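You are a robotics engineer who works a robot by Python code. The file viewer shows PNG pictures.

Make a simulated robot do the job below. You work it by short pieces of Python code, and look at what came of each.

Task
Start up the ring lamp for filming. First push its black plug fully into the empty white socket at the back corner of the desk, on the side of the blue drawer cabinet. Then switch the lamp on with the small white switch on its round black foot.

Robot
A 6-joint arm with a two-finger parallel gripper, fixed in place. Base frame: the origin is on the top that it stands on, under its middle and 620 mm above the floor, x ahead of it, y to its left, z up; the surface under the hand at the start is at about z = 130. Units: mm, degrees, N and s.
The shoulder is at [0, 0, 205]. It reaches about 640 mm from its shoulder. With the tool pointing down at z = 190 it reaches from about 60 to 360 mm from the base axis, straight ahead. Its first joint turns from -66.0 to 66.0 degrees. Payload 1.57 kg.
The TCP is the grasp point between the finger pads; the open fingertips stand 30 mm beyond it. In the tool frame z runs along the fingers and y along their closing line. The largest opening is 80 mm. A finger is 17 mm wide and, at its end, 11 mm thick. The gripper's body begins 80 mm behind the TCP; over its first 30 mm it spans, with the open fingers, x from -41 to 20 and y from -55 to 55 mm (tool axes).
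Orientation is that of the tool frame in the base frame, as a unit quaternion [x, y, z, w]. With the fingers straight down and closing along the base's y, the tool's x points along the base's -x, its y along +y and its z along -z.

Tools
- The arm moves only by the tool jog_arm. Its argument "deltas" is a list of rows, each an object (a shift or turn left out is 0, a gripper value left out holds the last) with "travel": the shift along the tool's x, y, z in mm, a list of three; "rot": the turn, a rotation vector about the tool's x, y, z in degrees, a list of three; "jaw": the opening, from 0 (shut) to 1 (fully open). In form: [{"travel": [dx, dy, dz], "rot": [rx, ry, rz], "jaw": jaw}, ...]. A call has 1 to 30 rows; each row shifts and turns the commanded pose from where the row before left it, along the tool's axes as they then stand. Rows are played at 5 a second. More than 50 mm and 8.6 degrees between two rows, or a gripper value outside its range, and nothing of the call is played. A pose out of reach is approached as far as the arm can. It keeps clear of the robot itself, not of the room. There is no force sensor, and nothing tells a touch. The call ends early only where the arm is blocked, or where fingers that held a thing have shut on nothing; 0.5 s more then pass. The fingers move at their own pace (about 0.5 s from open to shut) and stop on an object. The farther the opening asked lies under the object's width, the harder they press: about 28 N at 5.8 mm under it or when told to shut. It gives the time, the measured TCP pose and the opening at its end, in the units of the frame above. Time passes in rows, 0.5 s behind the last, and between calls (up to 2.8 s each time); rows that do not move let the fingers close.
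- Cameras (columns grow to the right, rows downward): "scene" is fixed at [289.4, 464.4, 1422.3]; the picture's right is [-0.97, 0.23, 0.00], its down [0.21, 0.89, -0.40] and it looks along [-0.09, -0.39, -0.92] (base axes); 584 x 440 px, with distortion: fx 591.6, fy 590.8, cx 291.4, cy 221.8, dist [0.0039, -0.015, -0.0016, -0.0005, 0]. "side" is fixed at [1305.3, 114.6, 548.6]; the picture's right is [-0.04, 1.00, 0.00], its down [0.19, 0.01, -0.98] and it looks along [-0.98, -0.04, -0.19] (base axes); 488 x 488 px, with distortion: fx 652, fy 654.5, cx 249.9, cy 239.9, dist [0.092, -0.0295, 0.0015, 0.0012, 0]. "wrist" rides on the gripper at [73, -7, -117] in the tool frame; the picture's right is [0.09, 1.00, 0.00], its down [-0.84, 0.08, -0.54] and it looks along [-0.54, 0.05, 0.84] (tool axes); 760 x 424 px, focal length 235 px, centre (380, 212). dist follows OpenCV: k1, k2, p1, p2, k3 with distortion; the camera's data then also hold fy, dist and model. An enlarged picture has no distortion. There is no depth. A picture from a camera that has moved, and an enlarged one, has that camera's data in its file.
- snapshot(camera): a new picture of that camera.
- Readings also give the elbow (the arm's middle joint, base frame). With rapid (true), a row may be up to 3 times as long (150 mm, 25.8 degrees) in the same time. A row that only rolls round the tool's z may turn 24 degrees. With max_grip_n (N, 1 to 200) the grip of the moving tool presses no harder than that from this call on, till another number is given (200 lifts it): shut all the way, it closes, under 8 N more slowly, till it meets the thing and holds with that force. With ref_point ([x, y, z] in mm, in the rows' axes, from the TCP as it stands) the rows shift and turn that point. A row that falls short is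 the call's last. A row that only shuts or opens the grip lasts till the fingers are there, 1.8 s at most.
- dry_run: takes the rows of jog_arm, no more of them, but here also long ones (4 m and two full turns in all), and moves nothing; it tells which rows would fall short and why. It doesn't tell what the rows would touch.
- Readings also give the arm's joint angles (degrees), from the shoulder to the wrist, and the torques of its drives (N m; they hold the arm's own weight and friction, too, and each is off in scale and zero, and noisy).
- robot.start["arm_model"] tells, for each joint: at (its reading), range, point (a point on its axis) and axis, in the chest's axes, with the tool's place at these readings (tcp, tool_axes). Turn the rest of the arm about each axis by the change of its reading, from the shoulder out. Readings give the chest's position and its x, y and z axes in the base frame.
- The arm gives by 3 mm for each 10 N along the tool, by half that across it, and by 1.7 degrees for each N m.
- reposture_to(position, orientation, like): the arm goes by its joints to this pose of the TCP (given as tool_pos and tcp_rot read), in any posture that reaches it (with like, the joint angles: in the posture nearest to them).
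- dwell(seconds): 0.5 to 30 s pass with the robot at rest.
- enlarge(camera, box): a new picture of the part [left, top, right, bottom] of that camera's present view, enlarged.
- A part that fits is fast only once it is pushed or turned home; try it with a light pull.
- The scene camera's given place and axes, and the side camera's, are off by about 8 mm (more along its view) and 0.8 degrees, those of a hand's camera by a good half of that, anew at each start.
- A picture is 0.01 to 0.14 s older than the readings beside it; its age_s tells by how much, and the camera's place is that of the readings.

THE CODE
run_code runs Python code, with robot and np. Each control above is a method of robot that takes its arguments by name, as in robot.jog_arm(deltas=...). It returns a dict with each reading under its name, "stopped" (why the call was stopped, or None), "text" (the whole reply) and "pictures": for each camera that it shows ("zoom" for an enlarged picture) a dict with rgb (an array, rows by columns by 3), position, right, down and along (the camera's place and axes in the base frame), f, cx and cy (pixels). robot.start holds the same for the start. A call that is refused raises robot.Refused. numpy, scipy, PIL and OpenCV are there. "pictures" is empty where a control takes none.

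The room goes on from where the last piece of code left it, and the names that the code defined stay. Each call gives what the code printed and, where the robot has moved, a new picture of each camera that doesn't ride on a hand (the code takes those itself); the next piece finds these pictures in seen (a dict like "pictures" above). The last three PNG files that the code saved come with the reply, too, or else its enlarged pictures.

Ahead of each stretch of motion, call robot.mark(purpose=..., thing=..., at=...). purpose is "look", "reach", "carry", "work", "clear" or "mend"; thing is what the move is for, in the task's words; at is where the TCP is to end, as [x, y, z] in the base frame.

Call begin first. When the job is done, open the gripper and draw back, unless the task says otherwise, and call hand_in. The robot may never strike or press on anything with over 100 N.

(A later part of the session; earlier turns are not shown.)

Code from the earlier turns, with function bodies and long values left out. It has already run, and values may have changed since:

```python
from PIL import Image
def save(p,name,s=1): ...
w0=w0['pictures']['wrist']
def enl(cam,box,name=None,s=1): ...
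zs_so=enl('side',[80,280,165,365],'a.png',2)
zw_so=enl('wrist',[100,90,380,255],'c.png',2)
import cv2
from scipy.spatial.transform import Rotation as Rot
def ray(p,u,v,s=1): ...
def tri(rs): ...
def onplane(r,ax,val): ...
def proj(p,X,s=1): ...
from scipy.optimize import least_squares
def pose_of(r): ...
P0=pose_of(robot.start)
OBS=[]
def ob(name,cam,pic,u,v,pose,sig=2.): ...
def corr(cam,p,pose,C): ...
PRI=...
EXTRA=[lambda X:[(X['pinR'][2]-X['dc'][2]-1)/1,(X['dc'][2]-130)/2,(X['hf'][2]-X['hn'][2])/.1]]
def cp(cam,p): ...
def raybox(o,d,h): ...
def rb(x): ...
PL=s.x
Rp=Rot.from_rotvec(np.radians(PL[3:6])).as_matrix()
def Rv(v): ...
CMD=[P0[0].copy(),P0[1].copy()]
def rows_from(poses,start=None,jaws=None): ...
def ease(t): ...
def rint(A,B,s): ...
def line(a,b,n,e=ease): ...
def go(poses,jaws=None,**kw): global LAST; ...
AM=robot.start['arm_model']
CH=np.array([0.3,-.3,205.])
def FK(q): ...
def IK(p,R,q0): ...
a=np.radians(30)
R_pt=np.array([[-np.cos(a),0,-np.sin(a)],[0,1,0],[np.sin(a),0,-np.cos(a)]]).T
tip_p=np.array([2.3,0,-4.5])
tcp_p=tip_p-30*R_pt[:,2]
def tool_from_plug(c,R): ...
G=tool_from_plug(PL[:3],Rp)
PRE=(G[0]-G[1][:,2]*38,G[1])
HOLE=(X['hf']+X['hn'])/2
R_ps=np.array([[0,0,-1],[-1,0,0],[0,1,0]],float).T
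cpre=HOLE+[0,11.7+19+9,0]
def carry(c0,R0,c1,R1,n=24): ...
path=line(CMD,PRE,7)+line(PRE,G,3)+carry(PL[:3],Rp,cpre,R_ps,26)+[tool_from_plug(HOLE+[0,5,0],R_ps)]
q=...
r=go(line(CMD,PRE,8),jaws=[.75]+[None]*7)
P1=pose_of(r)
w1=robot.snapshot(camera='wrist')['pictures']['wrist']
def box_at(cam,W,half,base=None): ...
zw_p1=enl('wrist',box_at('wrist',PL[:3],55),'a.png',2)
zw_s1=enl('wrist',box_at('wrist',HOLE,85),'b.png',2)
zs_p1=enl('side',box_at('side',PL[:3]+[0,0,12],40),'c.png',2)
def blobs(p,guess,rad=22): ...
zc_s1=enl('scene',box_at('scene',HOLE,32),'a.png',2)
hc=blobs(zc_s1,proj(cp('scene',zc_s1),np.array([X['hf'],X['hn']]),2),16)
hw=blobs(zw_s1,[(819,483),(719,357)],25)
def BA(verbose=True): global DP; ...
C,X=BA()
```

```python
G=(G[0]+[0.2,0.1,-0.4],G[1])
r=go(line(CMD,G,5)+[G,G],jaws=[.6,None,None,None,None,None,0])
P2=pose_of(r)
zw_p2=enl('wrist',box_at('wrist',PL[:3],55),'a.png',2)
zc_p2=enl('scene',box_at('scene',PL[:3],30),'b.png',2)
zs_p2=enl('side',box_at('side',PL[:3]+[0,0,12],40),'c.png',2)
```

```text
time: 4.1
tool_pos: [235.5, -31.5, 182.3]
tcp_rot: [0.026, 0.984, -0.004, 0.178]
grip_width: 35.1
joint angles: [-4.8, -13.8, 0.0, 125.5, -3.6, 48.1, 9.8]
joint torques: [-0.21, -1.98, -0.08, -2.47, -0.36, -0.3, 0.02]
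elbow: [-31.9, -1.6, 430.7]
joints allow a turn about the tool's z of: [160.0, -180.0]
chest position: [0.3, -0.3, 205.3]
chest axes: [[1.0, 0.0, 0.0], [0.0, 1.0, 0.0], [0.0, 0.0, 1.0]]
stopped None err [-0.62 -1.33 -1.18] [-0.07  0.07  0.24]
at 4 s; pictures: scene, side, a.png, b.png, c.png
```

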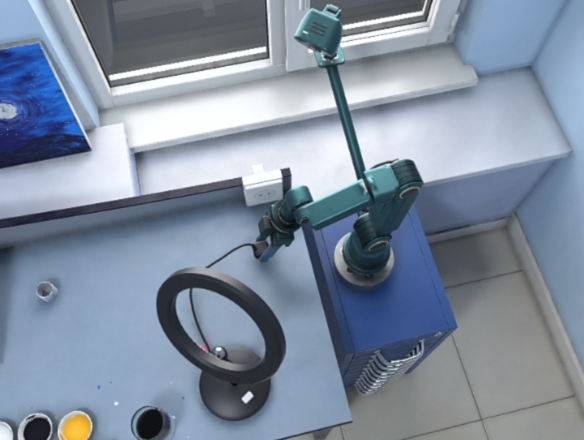

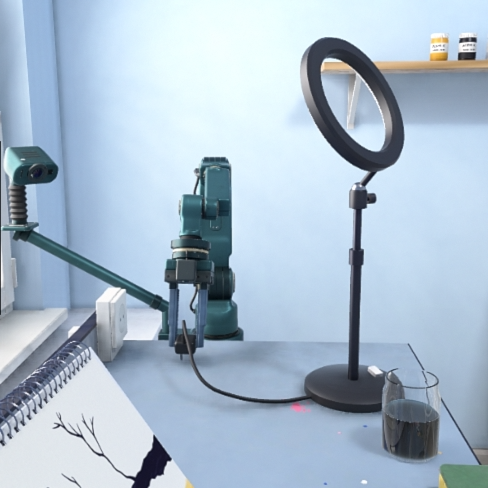

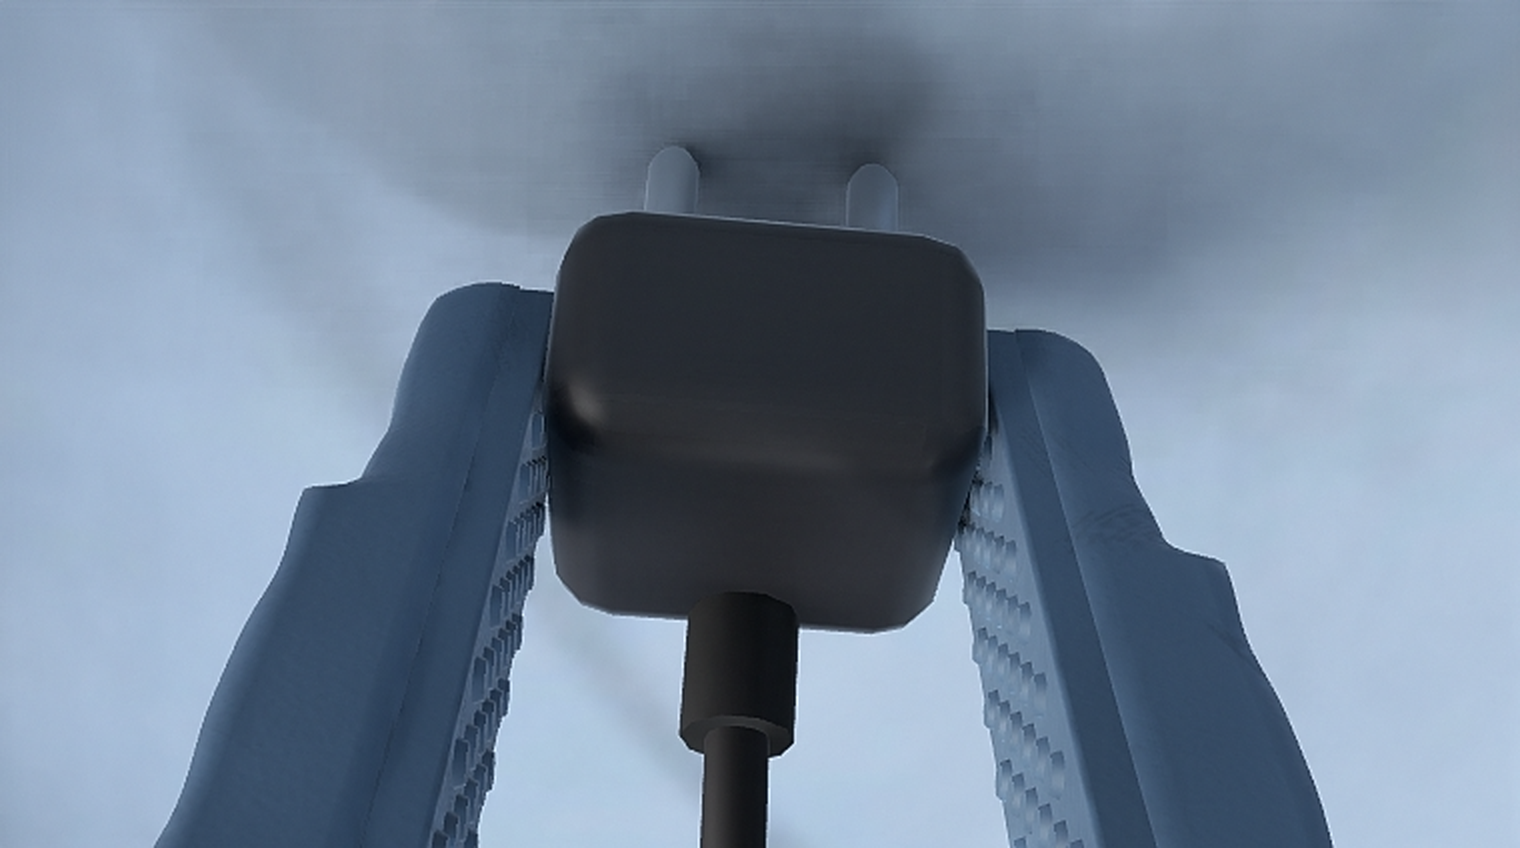

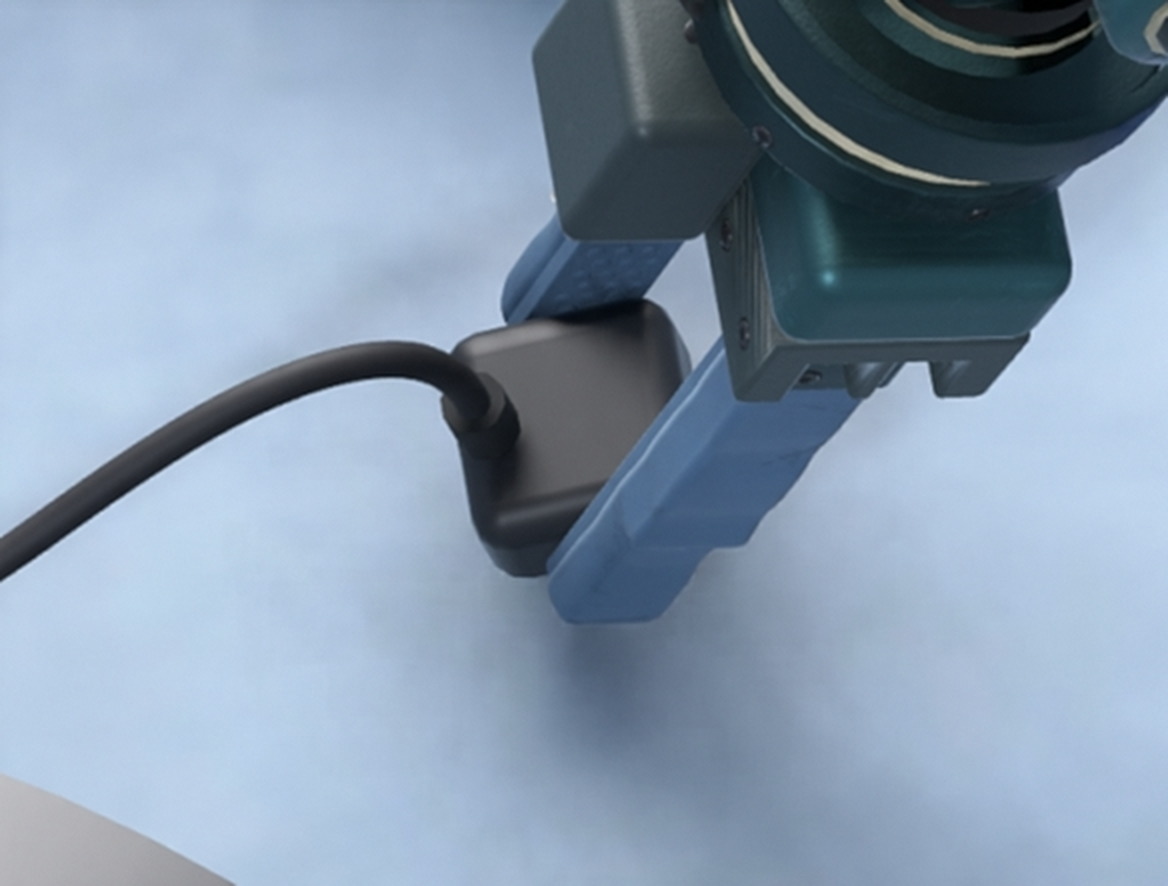

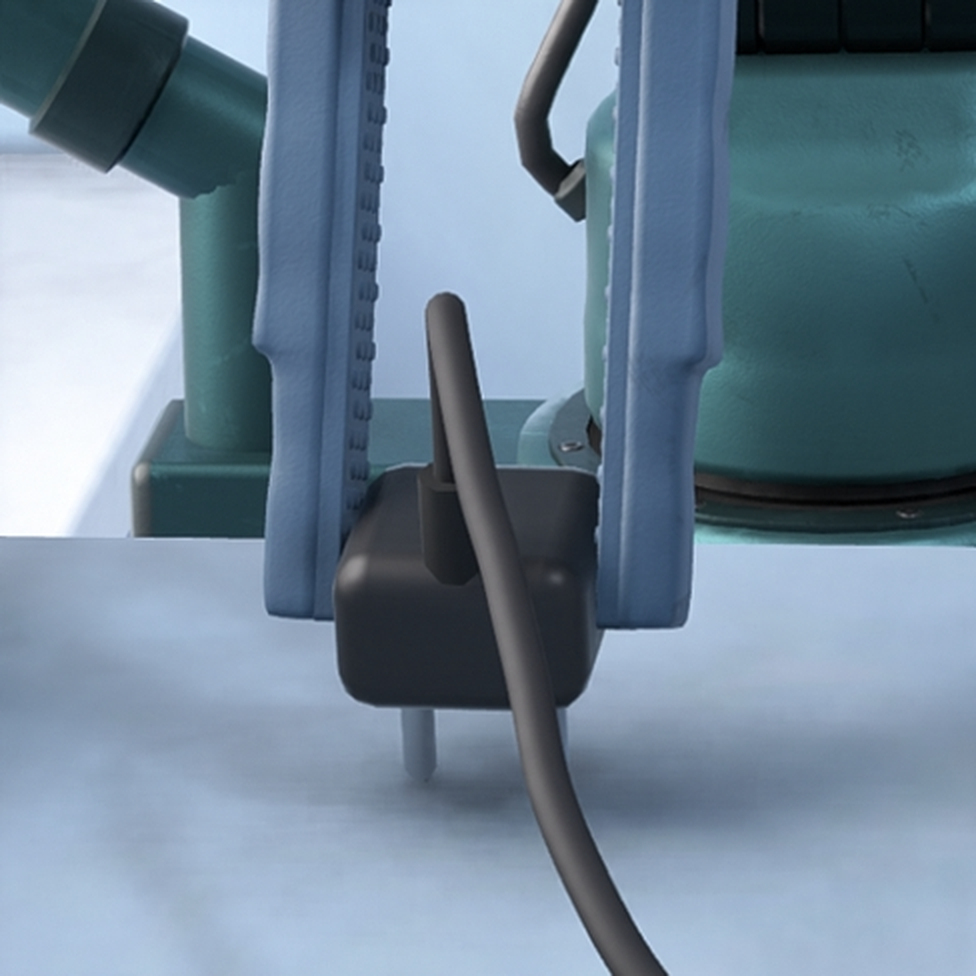

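```python
zc_c=enl('scene',[120,230,330,390],'a.png',2)
zs_c=enl('side',[170,290,340,460],'b.png',2)
```

```text
at 4 s; pictures: a.png, b.png
```

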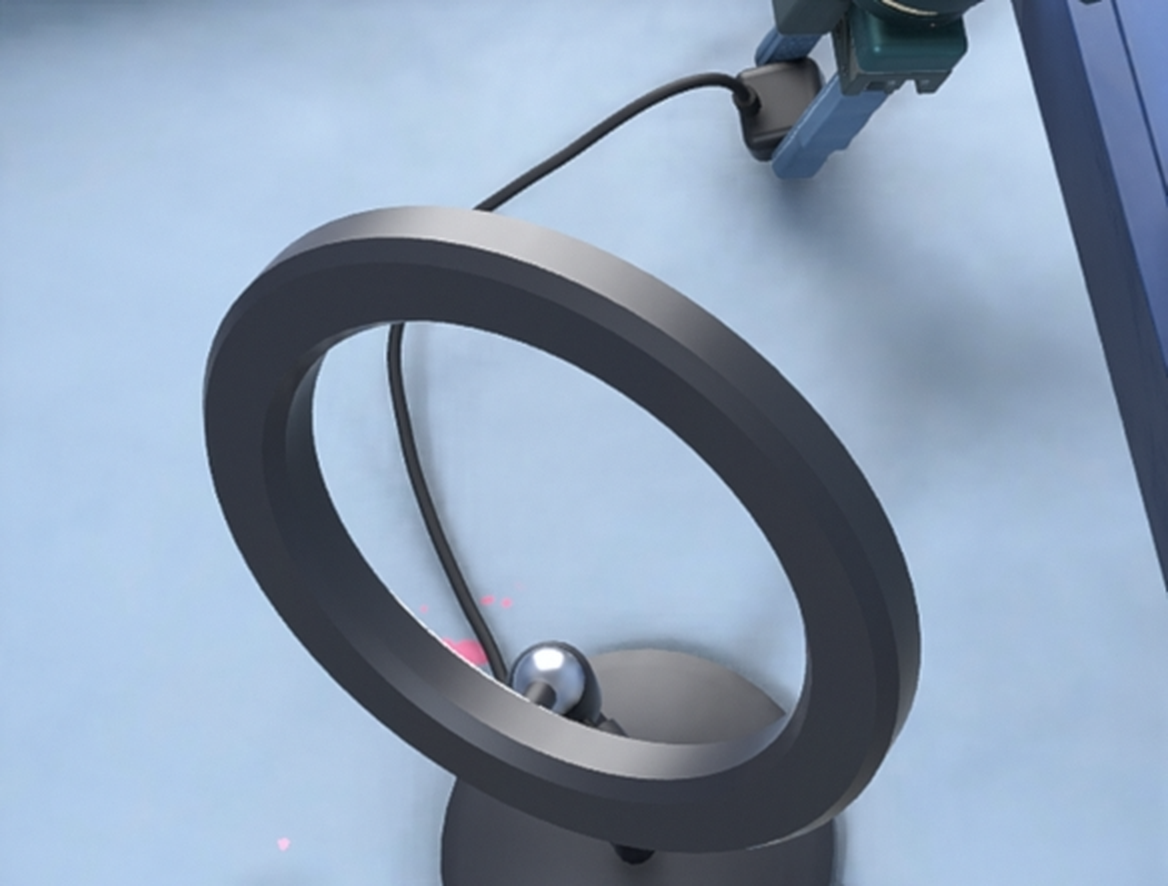

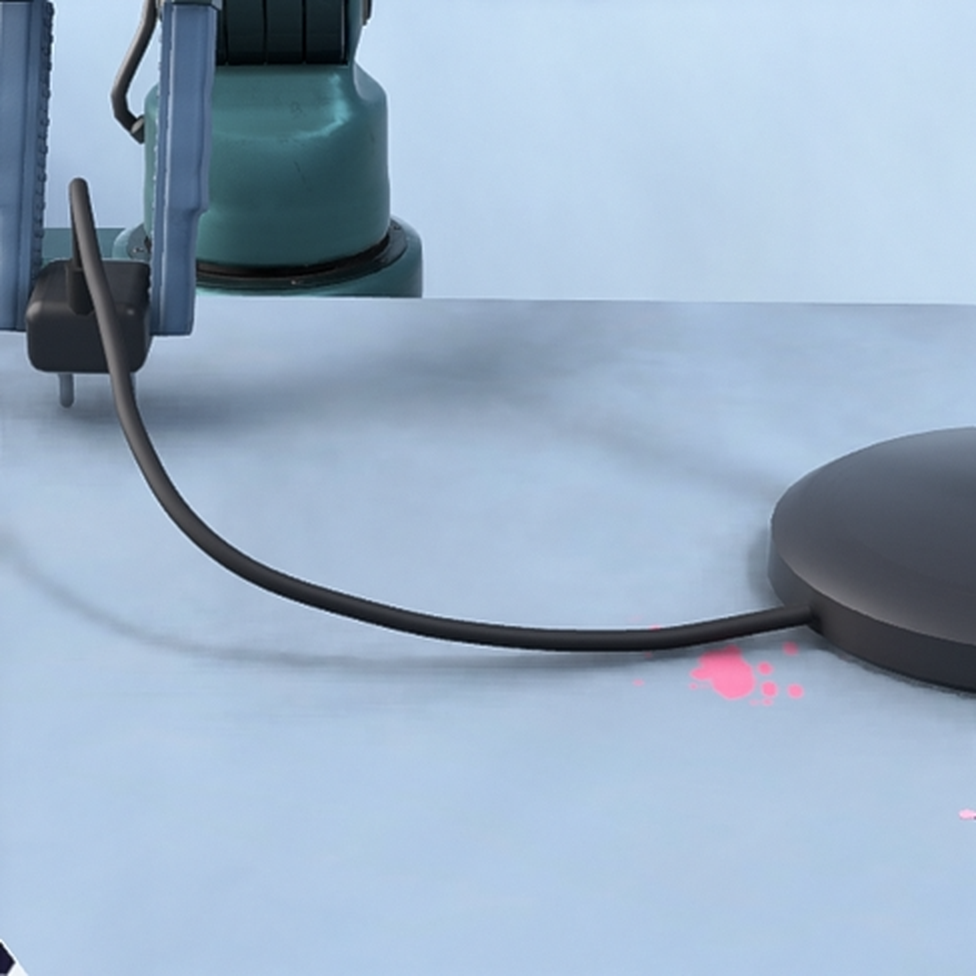

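```python
sc=[(745,95),(730,82),(705,79),(670,88),(620,117),(560,159),(490,204),(396,330),(396,385),(408,450),(440,540),(475,615),(500,670)]
sd=np.array([(77,185),(82,215),(95,275),(115,350),(130,420),(155,475),(190,525),(240,565),(320,597),(420,625),(520,638),(620,641),(700,633),(810,612)],float)
sdd=np.concatenate([np.linspace(sd[i],sd[i+1],30) for i in range(len(sd)-1)])
pts=[X['rt']]
for uv in sc[1:]:
    r1=ray(cp('scene',zc_c),*uv,2)
    best=min((tri([r1,ray(cp('side',zs_c),*w,2)]) for w in sdd),key=lambda t:t[1][0]);pts.append(best[0]);print(best)
end=onplane(ray(cp('side',zs_c),812,612,2),2,135.5);pts.append(end);print(end)
pts=np.array(pts);print('len',np.linalg.norm(np.diff(pts,axis=0),axis=1).sum(),'need',np.linalg.norm(end-[210.5,-113.5,182]))
```

```text
(array([265.23, -31.82, 200.84]), [0.0, 0.0])
(array([274.69, -31.42, 210.24]), [0.1, 0.1])
(array([288.77, -29.28, 214.21]), [0.0, 0.0])
(array([310.13, -24.21, 208.26]), [0.0, 0.0])
(array([336.51, -16.49, 197.53]), [0.1, 0.1])
(array([366.98,  -7.84, 188.77]), [0.1, 0.1])
(array([414.18,  24.24, 158.67]), [0.1, 0.1])
(array([418.58,  43.94, 150.98]), [0.2, 0.2])
(array([419.  ,  68.85, 143.5 ]), [0.1, 0.1])
(array([413.4 , 105.37, 136.24]), [0.0, 0.0])
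(array([405.29, 136.88, 133.64]), [0.0, 0.0])
(array([399.36, 160.33, 135.14]), [0.2, 0.2])
[393.34 174.64 135.5 ]
len 355.1921799318804 need 344.41403541075493
at 4 s; pictures: none, as the robot has not moved
```

```python
HOLE=(X['hf']+X['hn'])/2
tcp_p=tcp_p+np.array([0,0,-0.7])
cpre=HOLE+[0,11.7+19+8,0]
c0=CMD[0]-Rp@tcp_p
path=carry(c0,Rp,cpre,R_ps,26)
rows=rows_from(path);print(max(np.linalg.norm(r['rot']) for r in rows))
robot.mark(purpose='carry',thing='black plug',at=path[-1][0].round(1).tolist())
r=go(path)
P3=pose_of(r)
WB=[281,139,479,249]
zw_p3=enl('wrist',[317,135,443,205],'a.png',2)
zc_p3=enl('scene',box_at('scene',HOLE+[0,20,0],30),'b.png',2)
SB=box_at('side',HOLE+[0,25,0],30)
zs_p3=enl('side',SB,'c.png',2)
```

```text
7.619024914920188
time: 9.7
tool_pos: [208.4, -88.7, 207.1]
tcp_rot: [-0.612, 0.613, -0.353, -0.352]
grip_width: 35.1
joint angles: [-31.5, 9.9, 0.0, 128.8, -47.6, 85.6, -34.2]
joint torques: [0.33, -3.35, -0.04, -1.15, -0.68, 0.76, -0.02]
elbow: [57.2, 29.6, 423.3]
joints allow a turn about the tool's z of: [200.0, -130.0]
chest position: [0.3, -0.3, 205.3]
chest axes: [[1.0, 0.0, 0.0], [0.0, 1.0, 0.0], [0.0, 0.0, 1.0]]
stopped None err [-2.3   0.42  0.32] [ 0.16 -0.11 -0.03]
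at 10 s; pictures: scene, side, a.png, b.png, c.png
```

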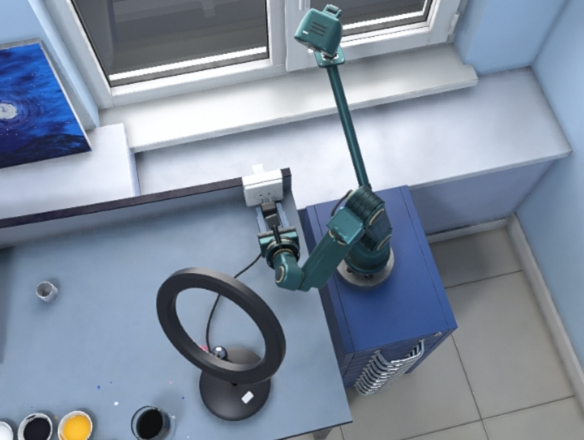

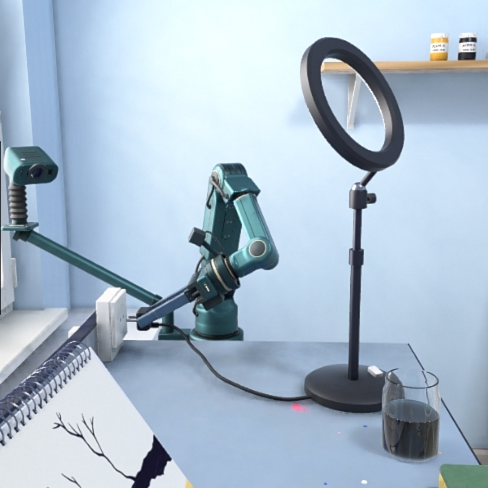

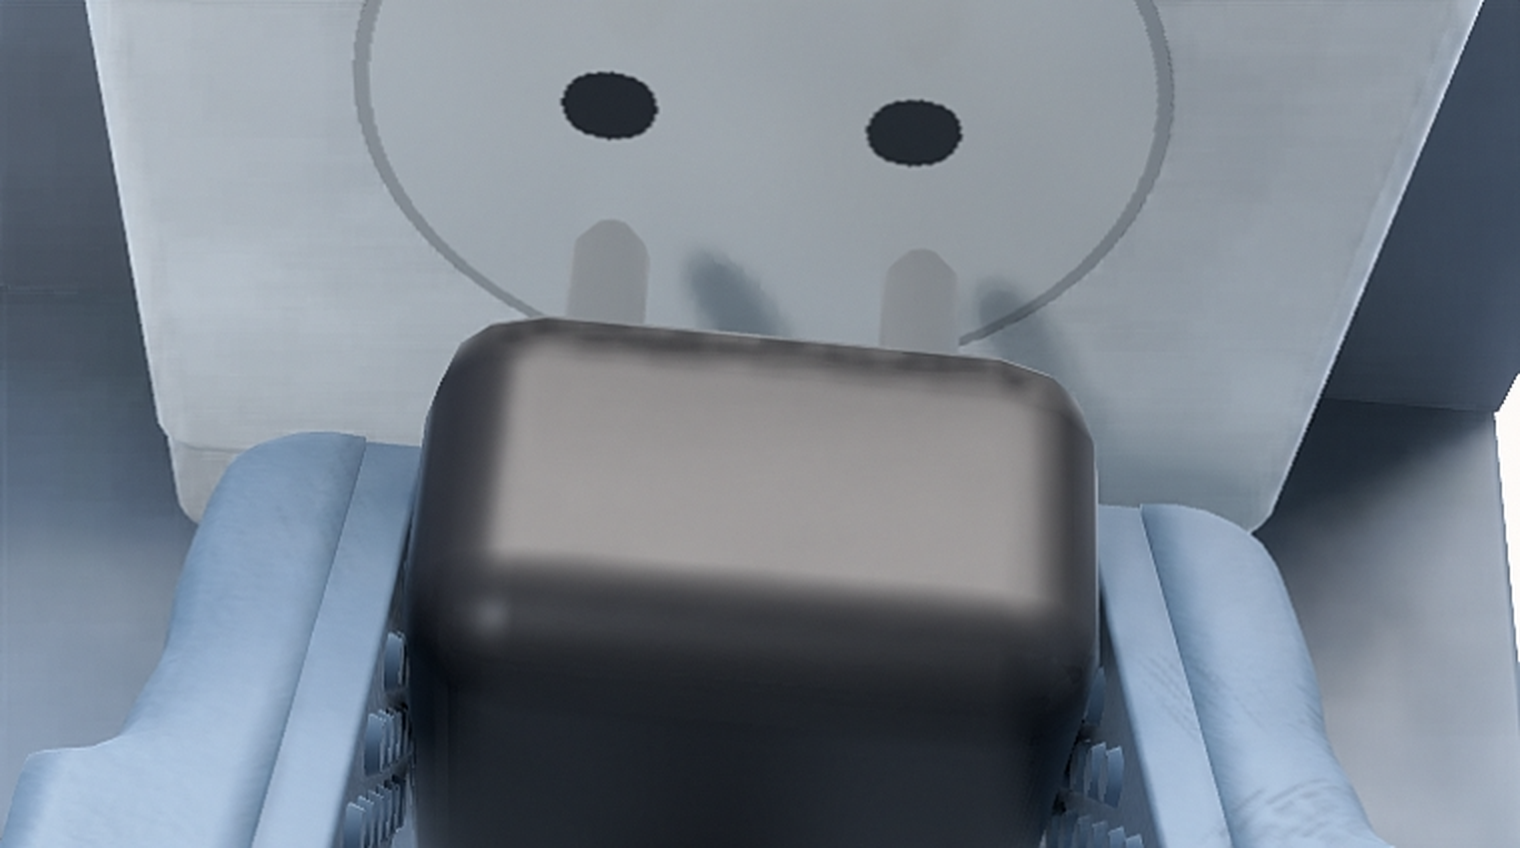

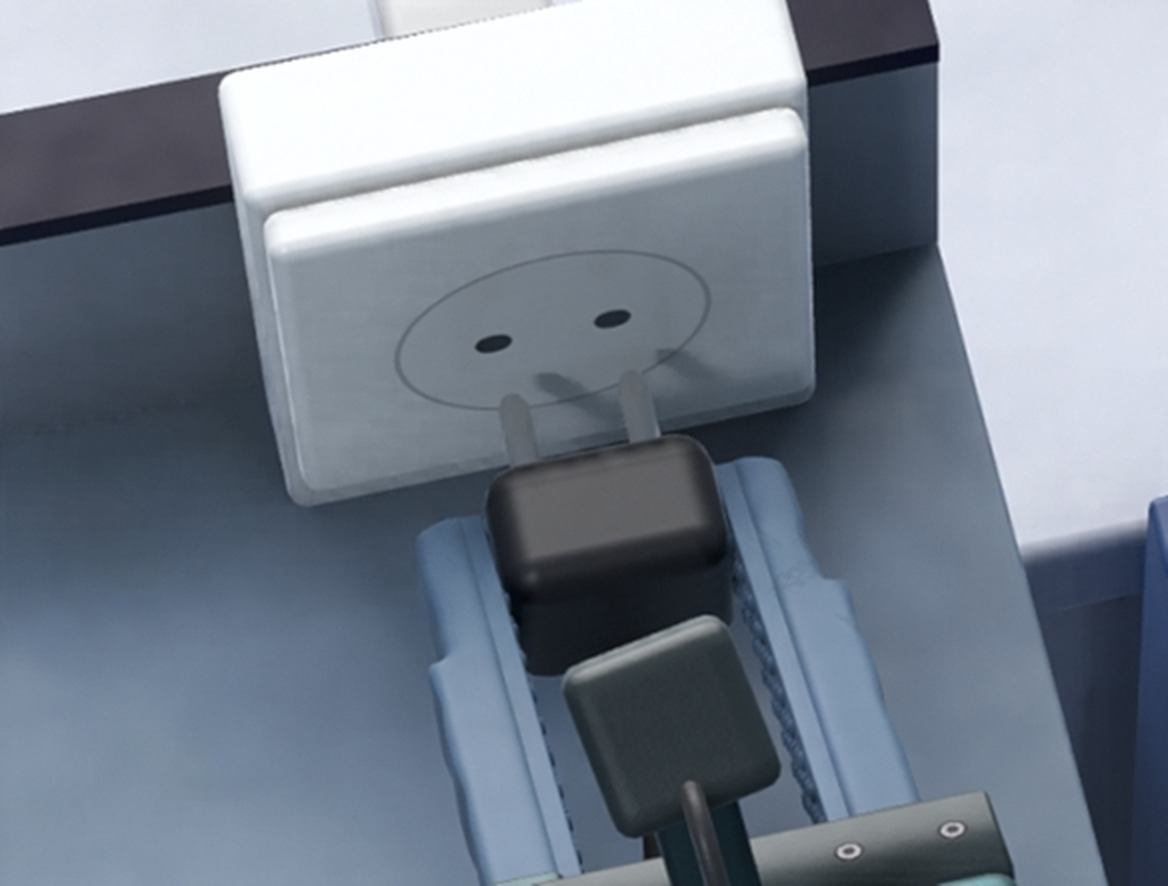

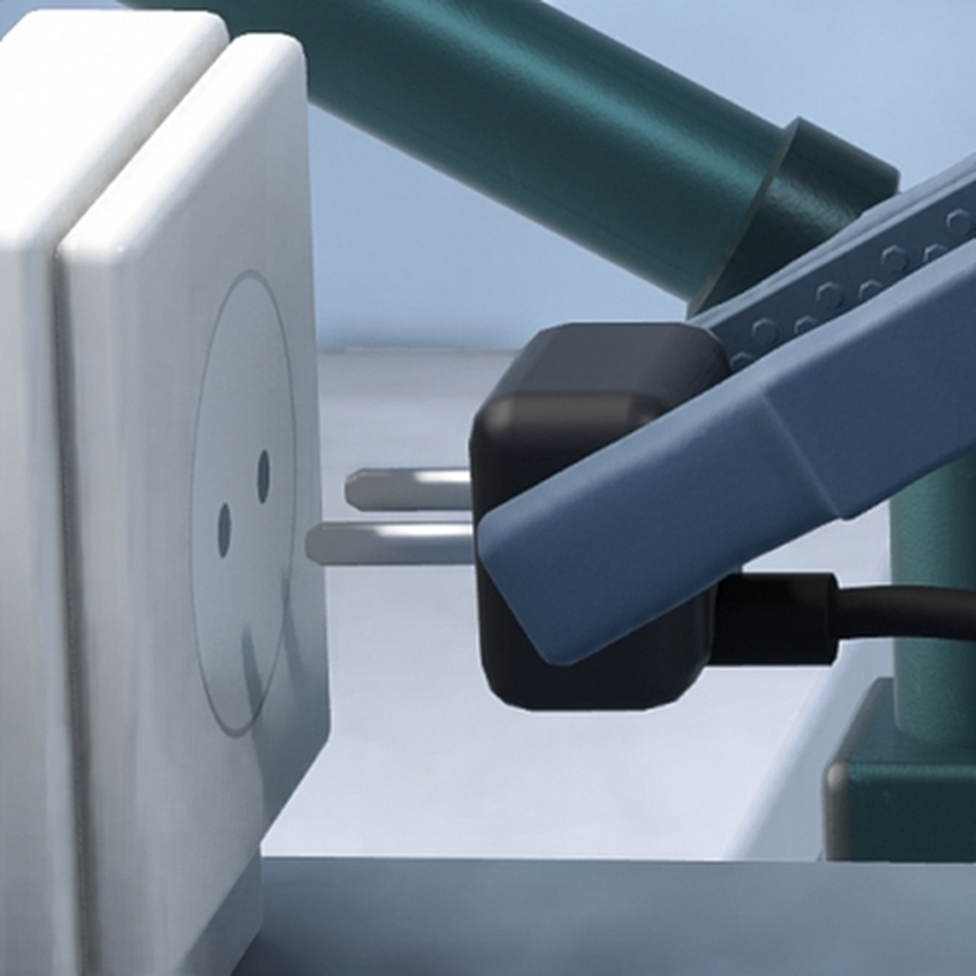

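```python
def reloff(views):
    out=[]
    for k,n in enumerate(['hf','hn']):
        def f(d):
            r=[]
            for cam,p,h,pin in views:
                q=cp(cam,p);sc=2*q['f']/((X[n]-q['position'])@q['along'])
                r+=list((proj(q,X[n]+d,2)-proj(q,X[n],2)-(np.array(pin[k])-h[k]))/sc)
            return r
        s=least_squares(f,[0,8,0]);print(n,s.x,s.fun);out.append(s.x)
    return np.array(out)
hw=blobs(zw_p3,[(609,105),(914,133)],36);hc=blobs(zc_p3,[(493,343),(612,319)],14);hs=blobs(zs_p3,[(224.5,530),(263.5,476)],15)
print(hw,hc,hs)
print(proj(cp('scene',zc_p3),np.array([X['hf'],X['hn']]),2),proj(cp('side',zs_p3),np.array([X['hf'],X['hn']]),2))
d=reloff([('wrist',zw_p3,hw,[(610.5,256),(919,286)]),('scene',zc_p3,hc,[(514,408),(633.5,384)]),('side',zs_p3,hs,[(325,542.5),(365,489)])])
# expected pin directions for a pin along y
for cam,p in(('wrist',zw_p3),('scene',zc_p3),('side',zs_p3)):
    print(cam,[proj(cp(cam,p),X[n]+d[k]+[0,10,0],2)-proj(cp(cam,p),X[n]+d[k],2) for k,n in enumerate(['hf','hn'])])
def crop(p,b,name,s=4):
    im=Image.fromarray(np.asarray(p['rgb']).astype('uint8')).crop([x//2 for x in b]);im.resize((im.width*2*s,im.height*2*s),Image.BICUBIC).save(name)
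crop(zs_p3,[200,420,500,600],'a.png');crop(zc_p3,[450,290,700,480],'b.png')
```

```text
[[609.6  105.64]
 [914.31 133.11]] [[493.77 343.84]
 [612.48 319.08]] [[224.18 530.71]
 [263.69 476.46]]
[[493.18 344.67]
 [612.63 319.82]] [[224.11 530.31]
 [263.99 476.42]]
hf [-0.81 10.72 -1.47] [ 0.01  0.08 -0.06 -0.13  0.06  0.  ]
hn [-0.78 10.91 -1.54] [ 0.11  0.1  -0.14 -0.06  0.01 -0.02]
wrist [array([-10.72, 131.98]), array([ -2.34, 132.04])]
scene [array([13.41, 56.46]), array([13.75, 56.32])]
side [array([92.48,  0.98]), array([91.01,  0.95])]
at 10 s; pictures: a.png, b.png
```

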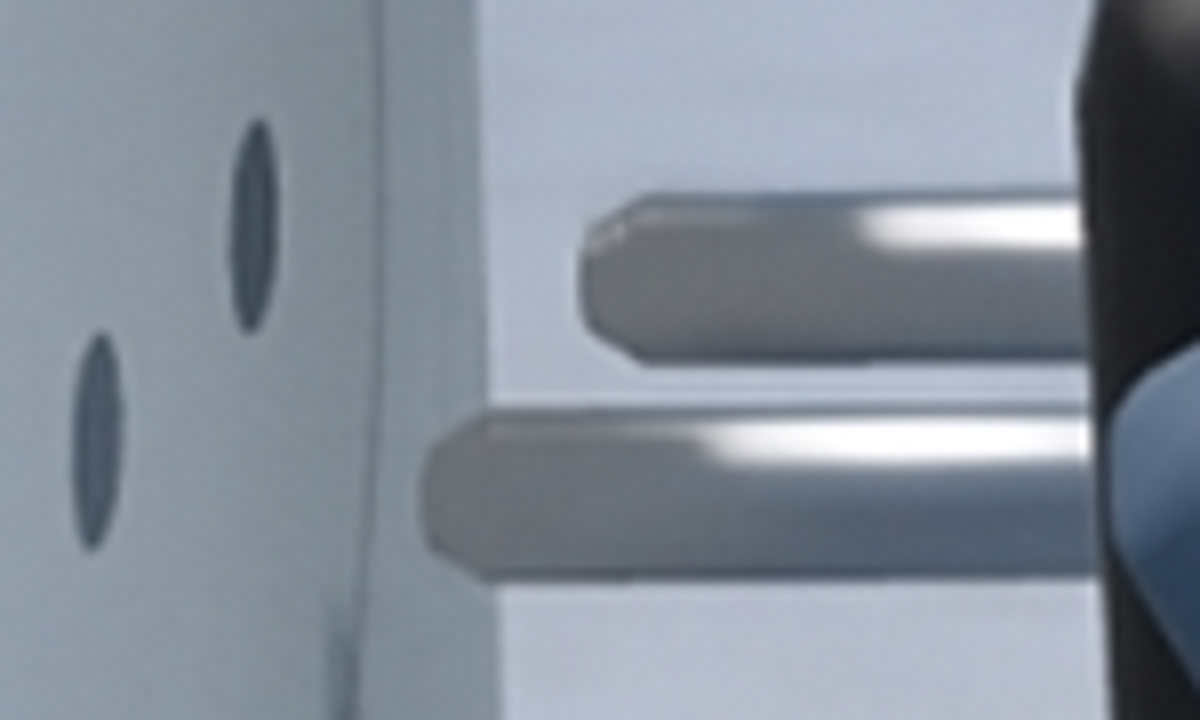

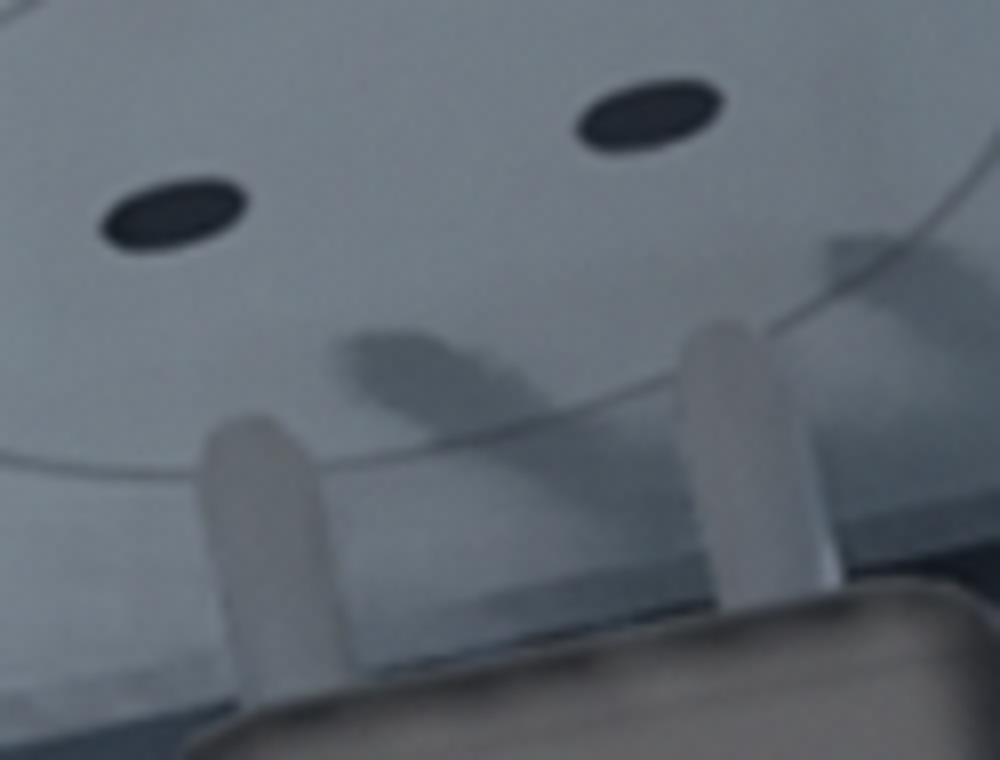

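```python
def about(P,piv,rv,sh):
    dR=Rv(rv);return (piv+dR@(P[0]-piv)+np.array(sh,float),dR@P[1])
piv=CMD[0]+(HOLE+d.mean(0)-P3[0])
T=about(CMD,piv,[-0.9,0,0],[0.8,-7.0,1.5])
robot.mark(purpose='work',thing='black plug into the white socket',at=(P3[0]+[0.8,-27.6,0.8]).round(1).tolist())
r=go(line(CMD,T,3))
P4=pose_of(r)
CB=box_at('scene',HOLE+[0,20,0],30)
def three():
    return enl('wrist',[317,135,443,205],'a.png',2),enl('scene',CB,'b.png',2),enl('side',SB,'c.png',2)
zw4,zc4,zs4=three()
```

```text
time: 10.7
tool_pos: [212.6, -94.6, 207.9]
tcp_rot: [-0.609, 0.611, -0.357, -0.36]
grip_width: 35.1
joint angles: [-29.8, 10.3, 0.0, 129.4, -49.3, 85.0, -34.3]
joint torques: [0.37, -3.51, -0.11, -1.11, -0.66, 0.81, -0.04]
elbow: [54.1, 32.1, 425.1]
joints allow a turn about the tool's z of: [200.0, -130.0]
chest position: [0.3, -0.3, 205.3]
chest axes: [[1.0, 0.0, 0.0], [0.0, 1.0, 0.0], [0.0, 0.0, 1.0]]
stopped None err [1.1  1.3  0.39] [ 0.01  0.13 -0.26]
at 11 s; pictures: scene, side, a.png, b.png, c.png
```

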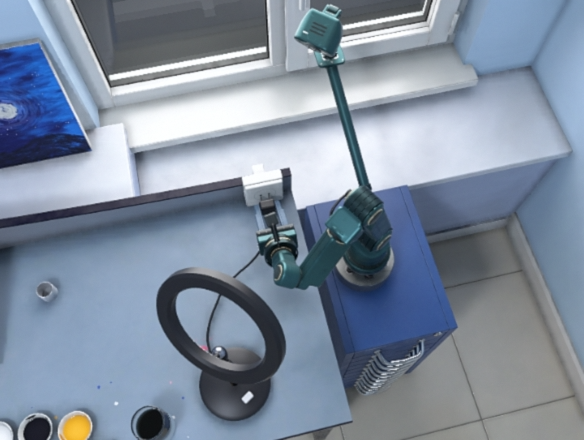

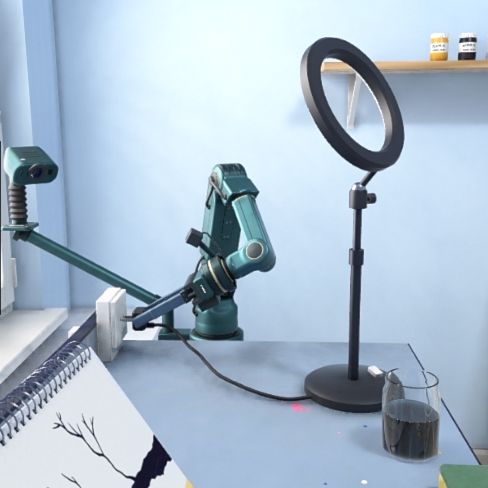

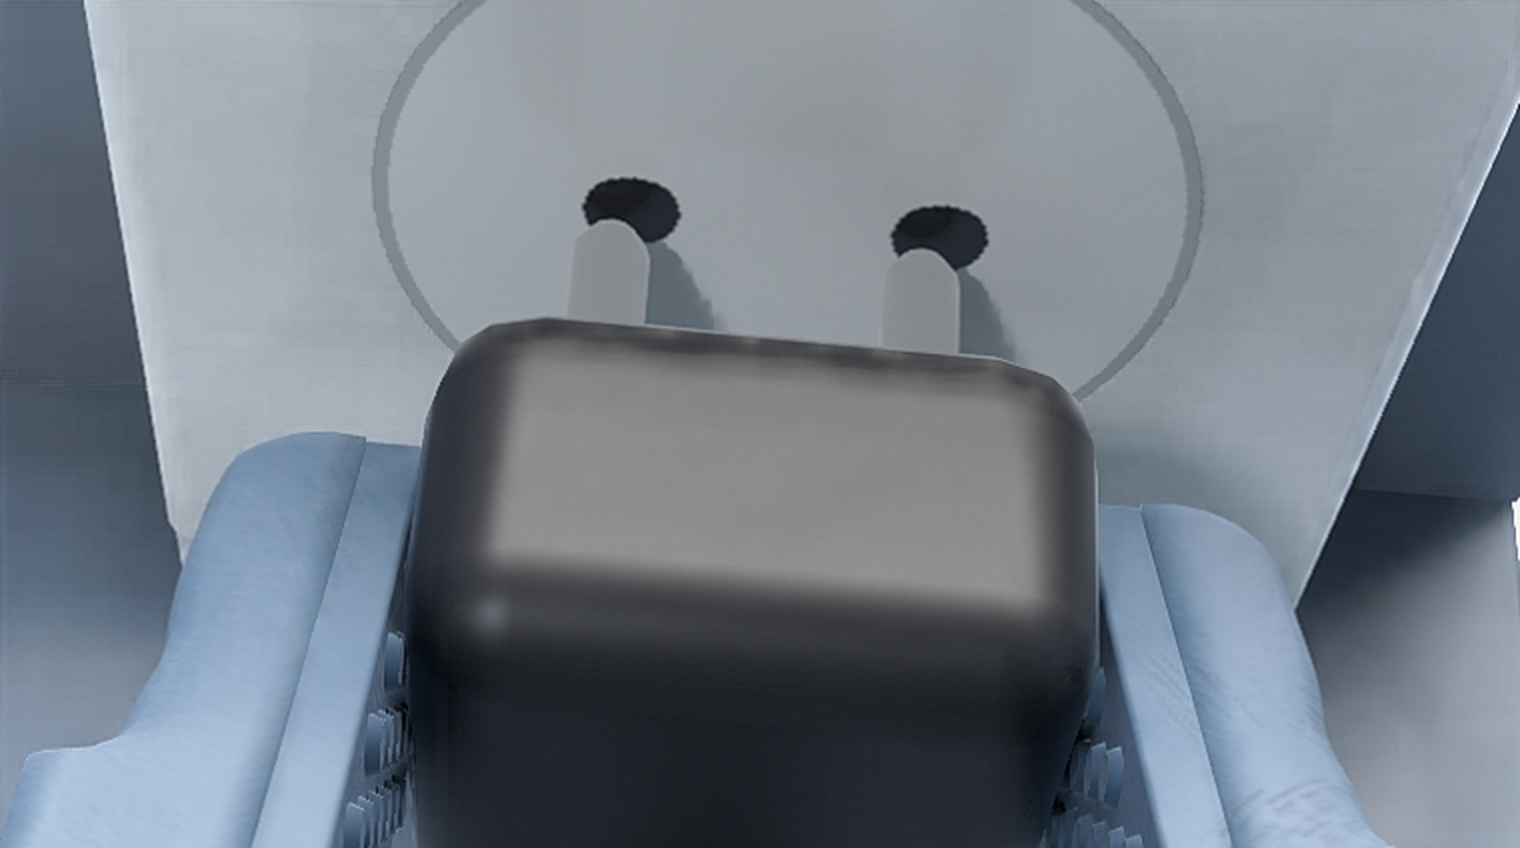

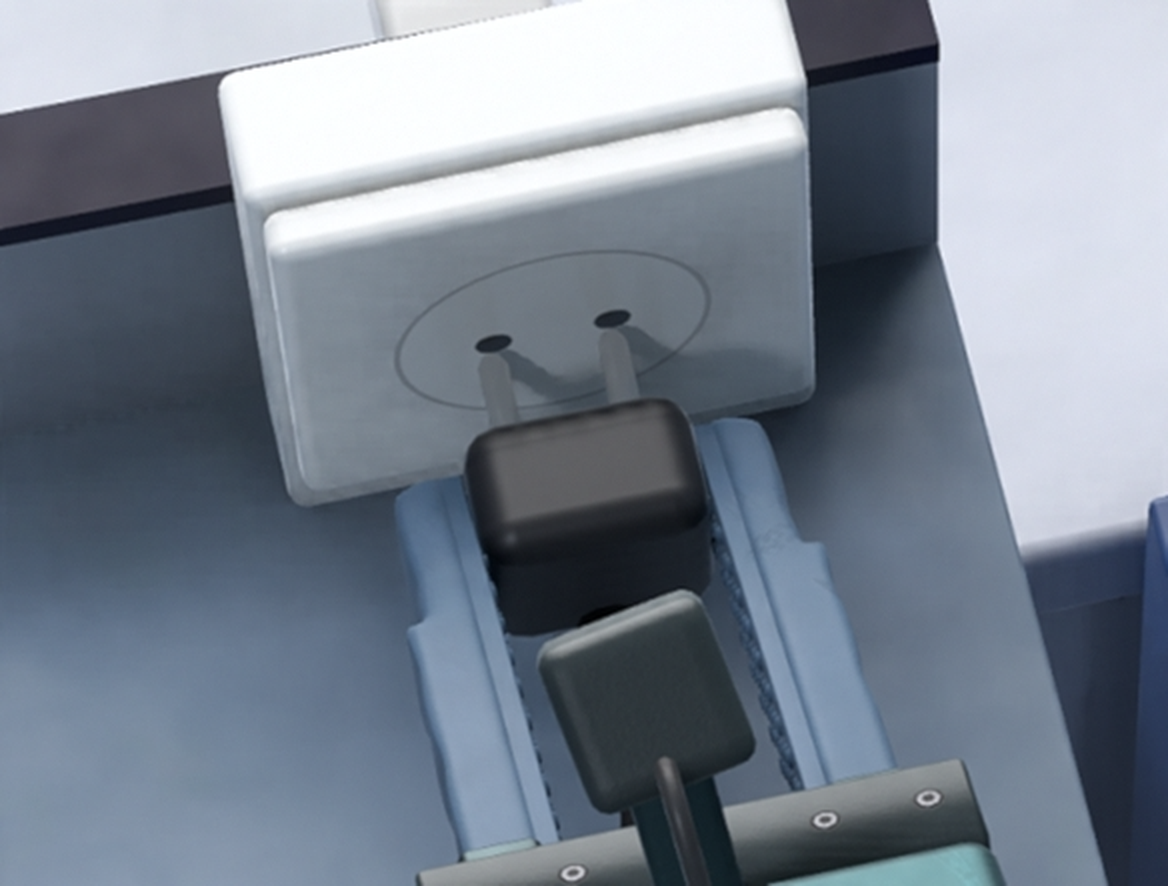

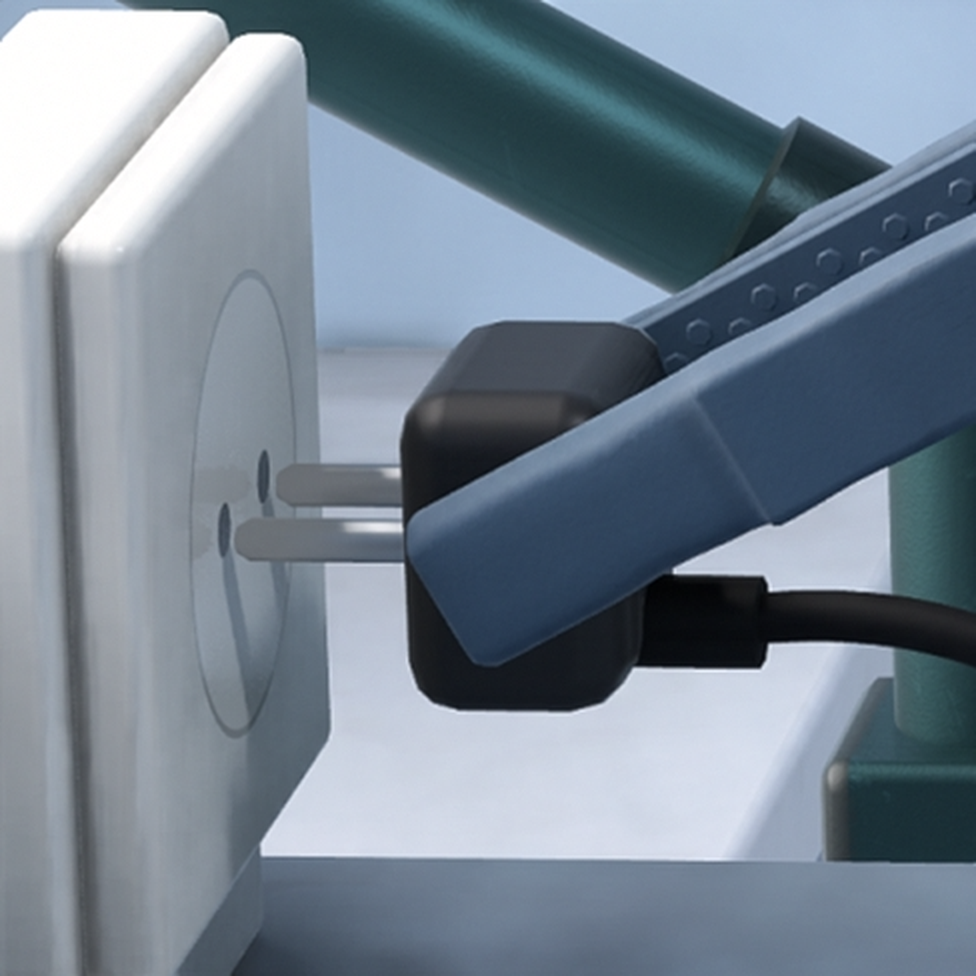

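```python
PW=[(610.5,256),(920.5,286)]
d=reloff([('wrist',zw4,np.array([(632,210.5),(939.5,238.5)]),PW),('scene',zc4,hc,[(493,367),(613.5,342)]),('side',zs4,hs,[(256,539.5),(297,485)])])
print(P4[0]-P3[0],zw4['position']-zw_p3['position'])
crop(zs4,[180,420,480,600],'a.png');crop(zc4,[450,290,700,480],'b.png')
```

```text
hf [ 1.01  3.57 -0.5 ] [ 0.06  0.21 -0.11 -0.06 -0.08 -0.11]
hn [ 0.87  3.68 -0.53] [ 0.2   0.2  -0.21  0.05 -0.15 -0.12]
[ 4.2 -5.9  0.8] [ 1.5 -4.4 -2.3]
at 11 s; pictures: a.png, b.png
```

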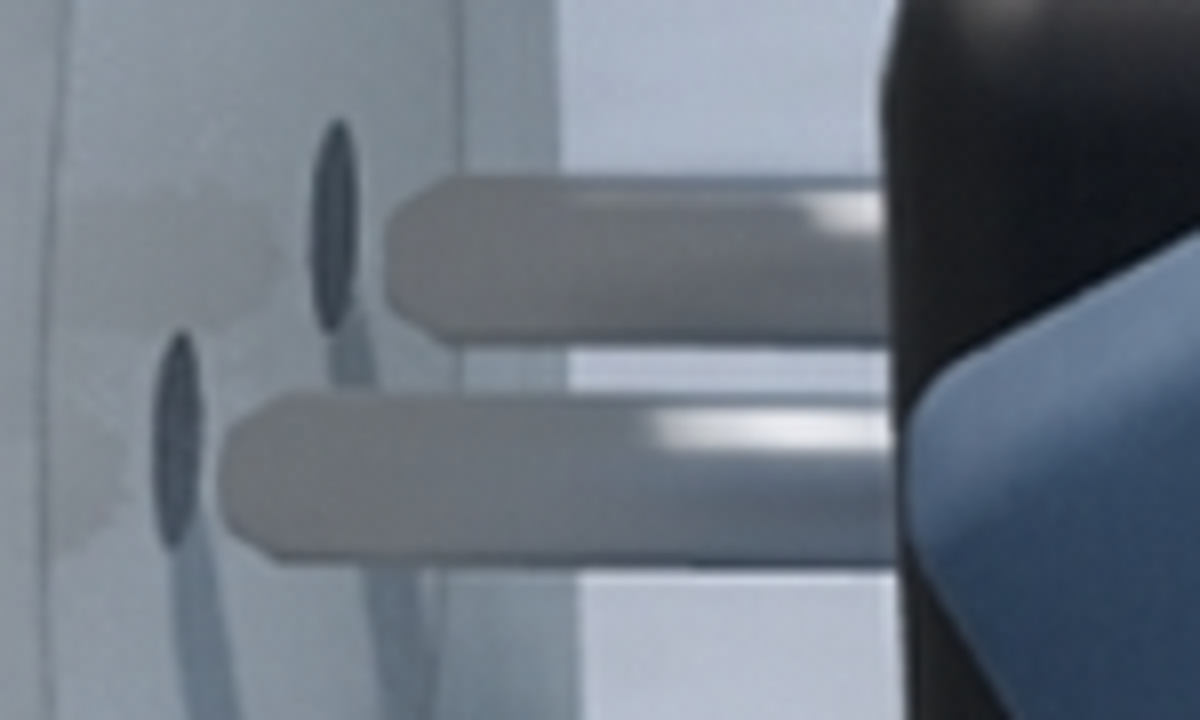

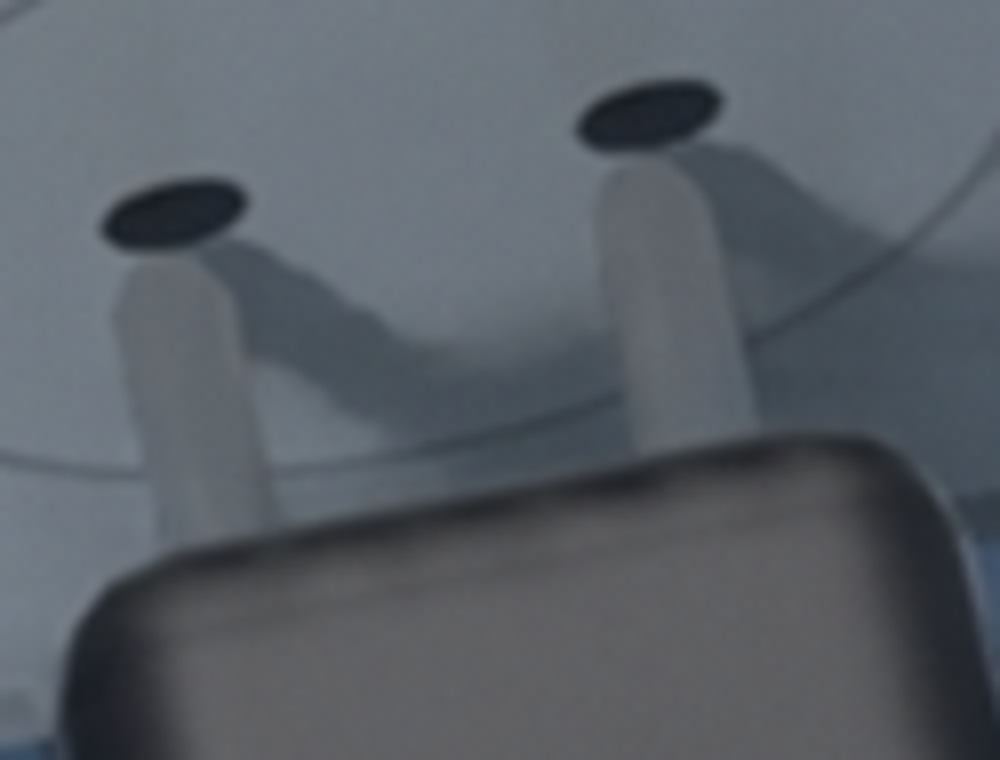

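```python
b=CMD[0].copy();R=CMD[1].copy()
r=go([(b+v,R) for v in ([-0.85,-0.6,0.55],[-0.85,-1.8,0.55],[-0.85,-3.8,0.55],[-0.85,-6,0.55],[-0.85,-8,0.55])])
P5=pose_of(r)
zw5,zc5,zs5=three()
```

```text
time: 12.2
tool_pos: [209.8, -102.1, 208.0]
tcp_rot: [-0.609, 0.61, -0.358, -0.359]
grip_width: 35.1
joint angles: [-28.5, 9.3, 0.0, 130.6, -50.4, 84.1, -34.6]
joint torques: [0.68, -3.25, -0.07, -0.97, -0.61, 1.03, -0.07]
elbow: [54.3, 27.8, 420.3]
joints allow a turn about the tool's z of: [200.0, -130.0]
chest position: [0.3, -0.3, 205.3]
chest axes: [[1.0, 0.0, 0.0], [0.0, 1.0, 0.0], [0.0, 0.0, 1.0]]
stopped None err [-0.85  1.8  -0.06] [-0.03  0.03 -0.11]
at 12 s; pictures: scene, side, a.png, b.png, c.png
```

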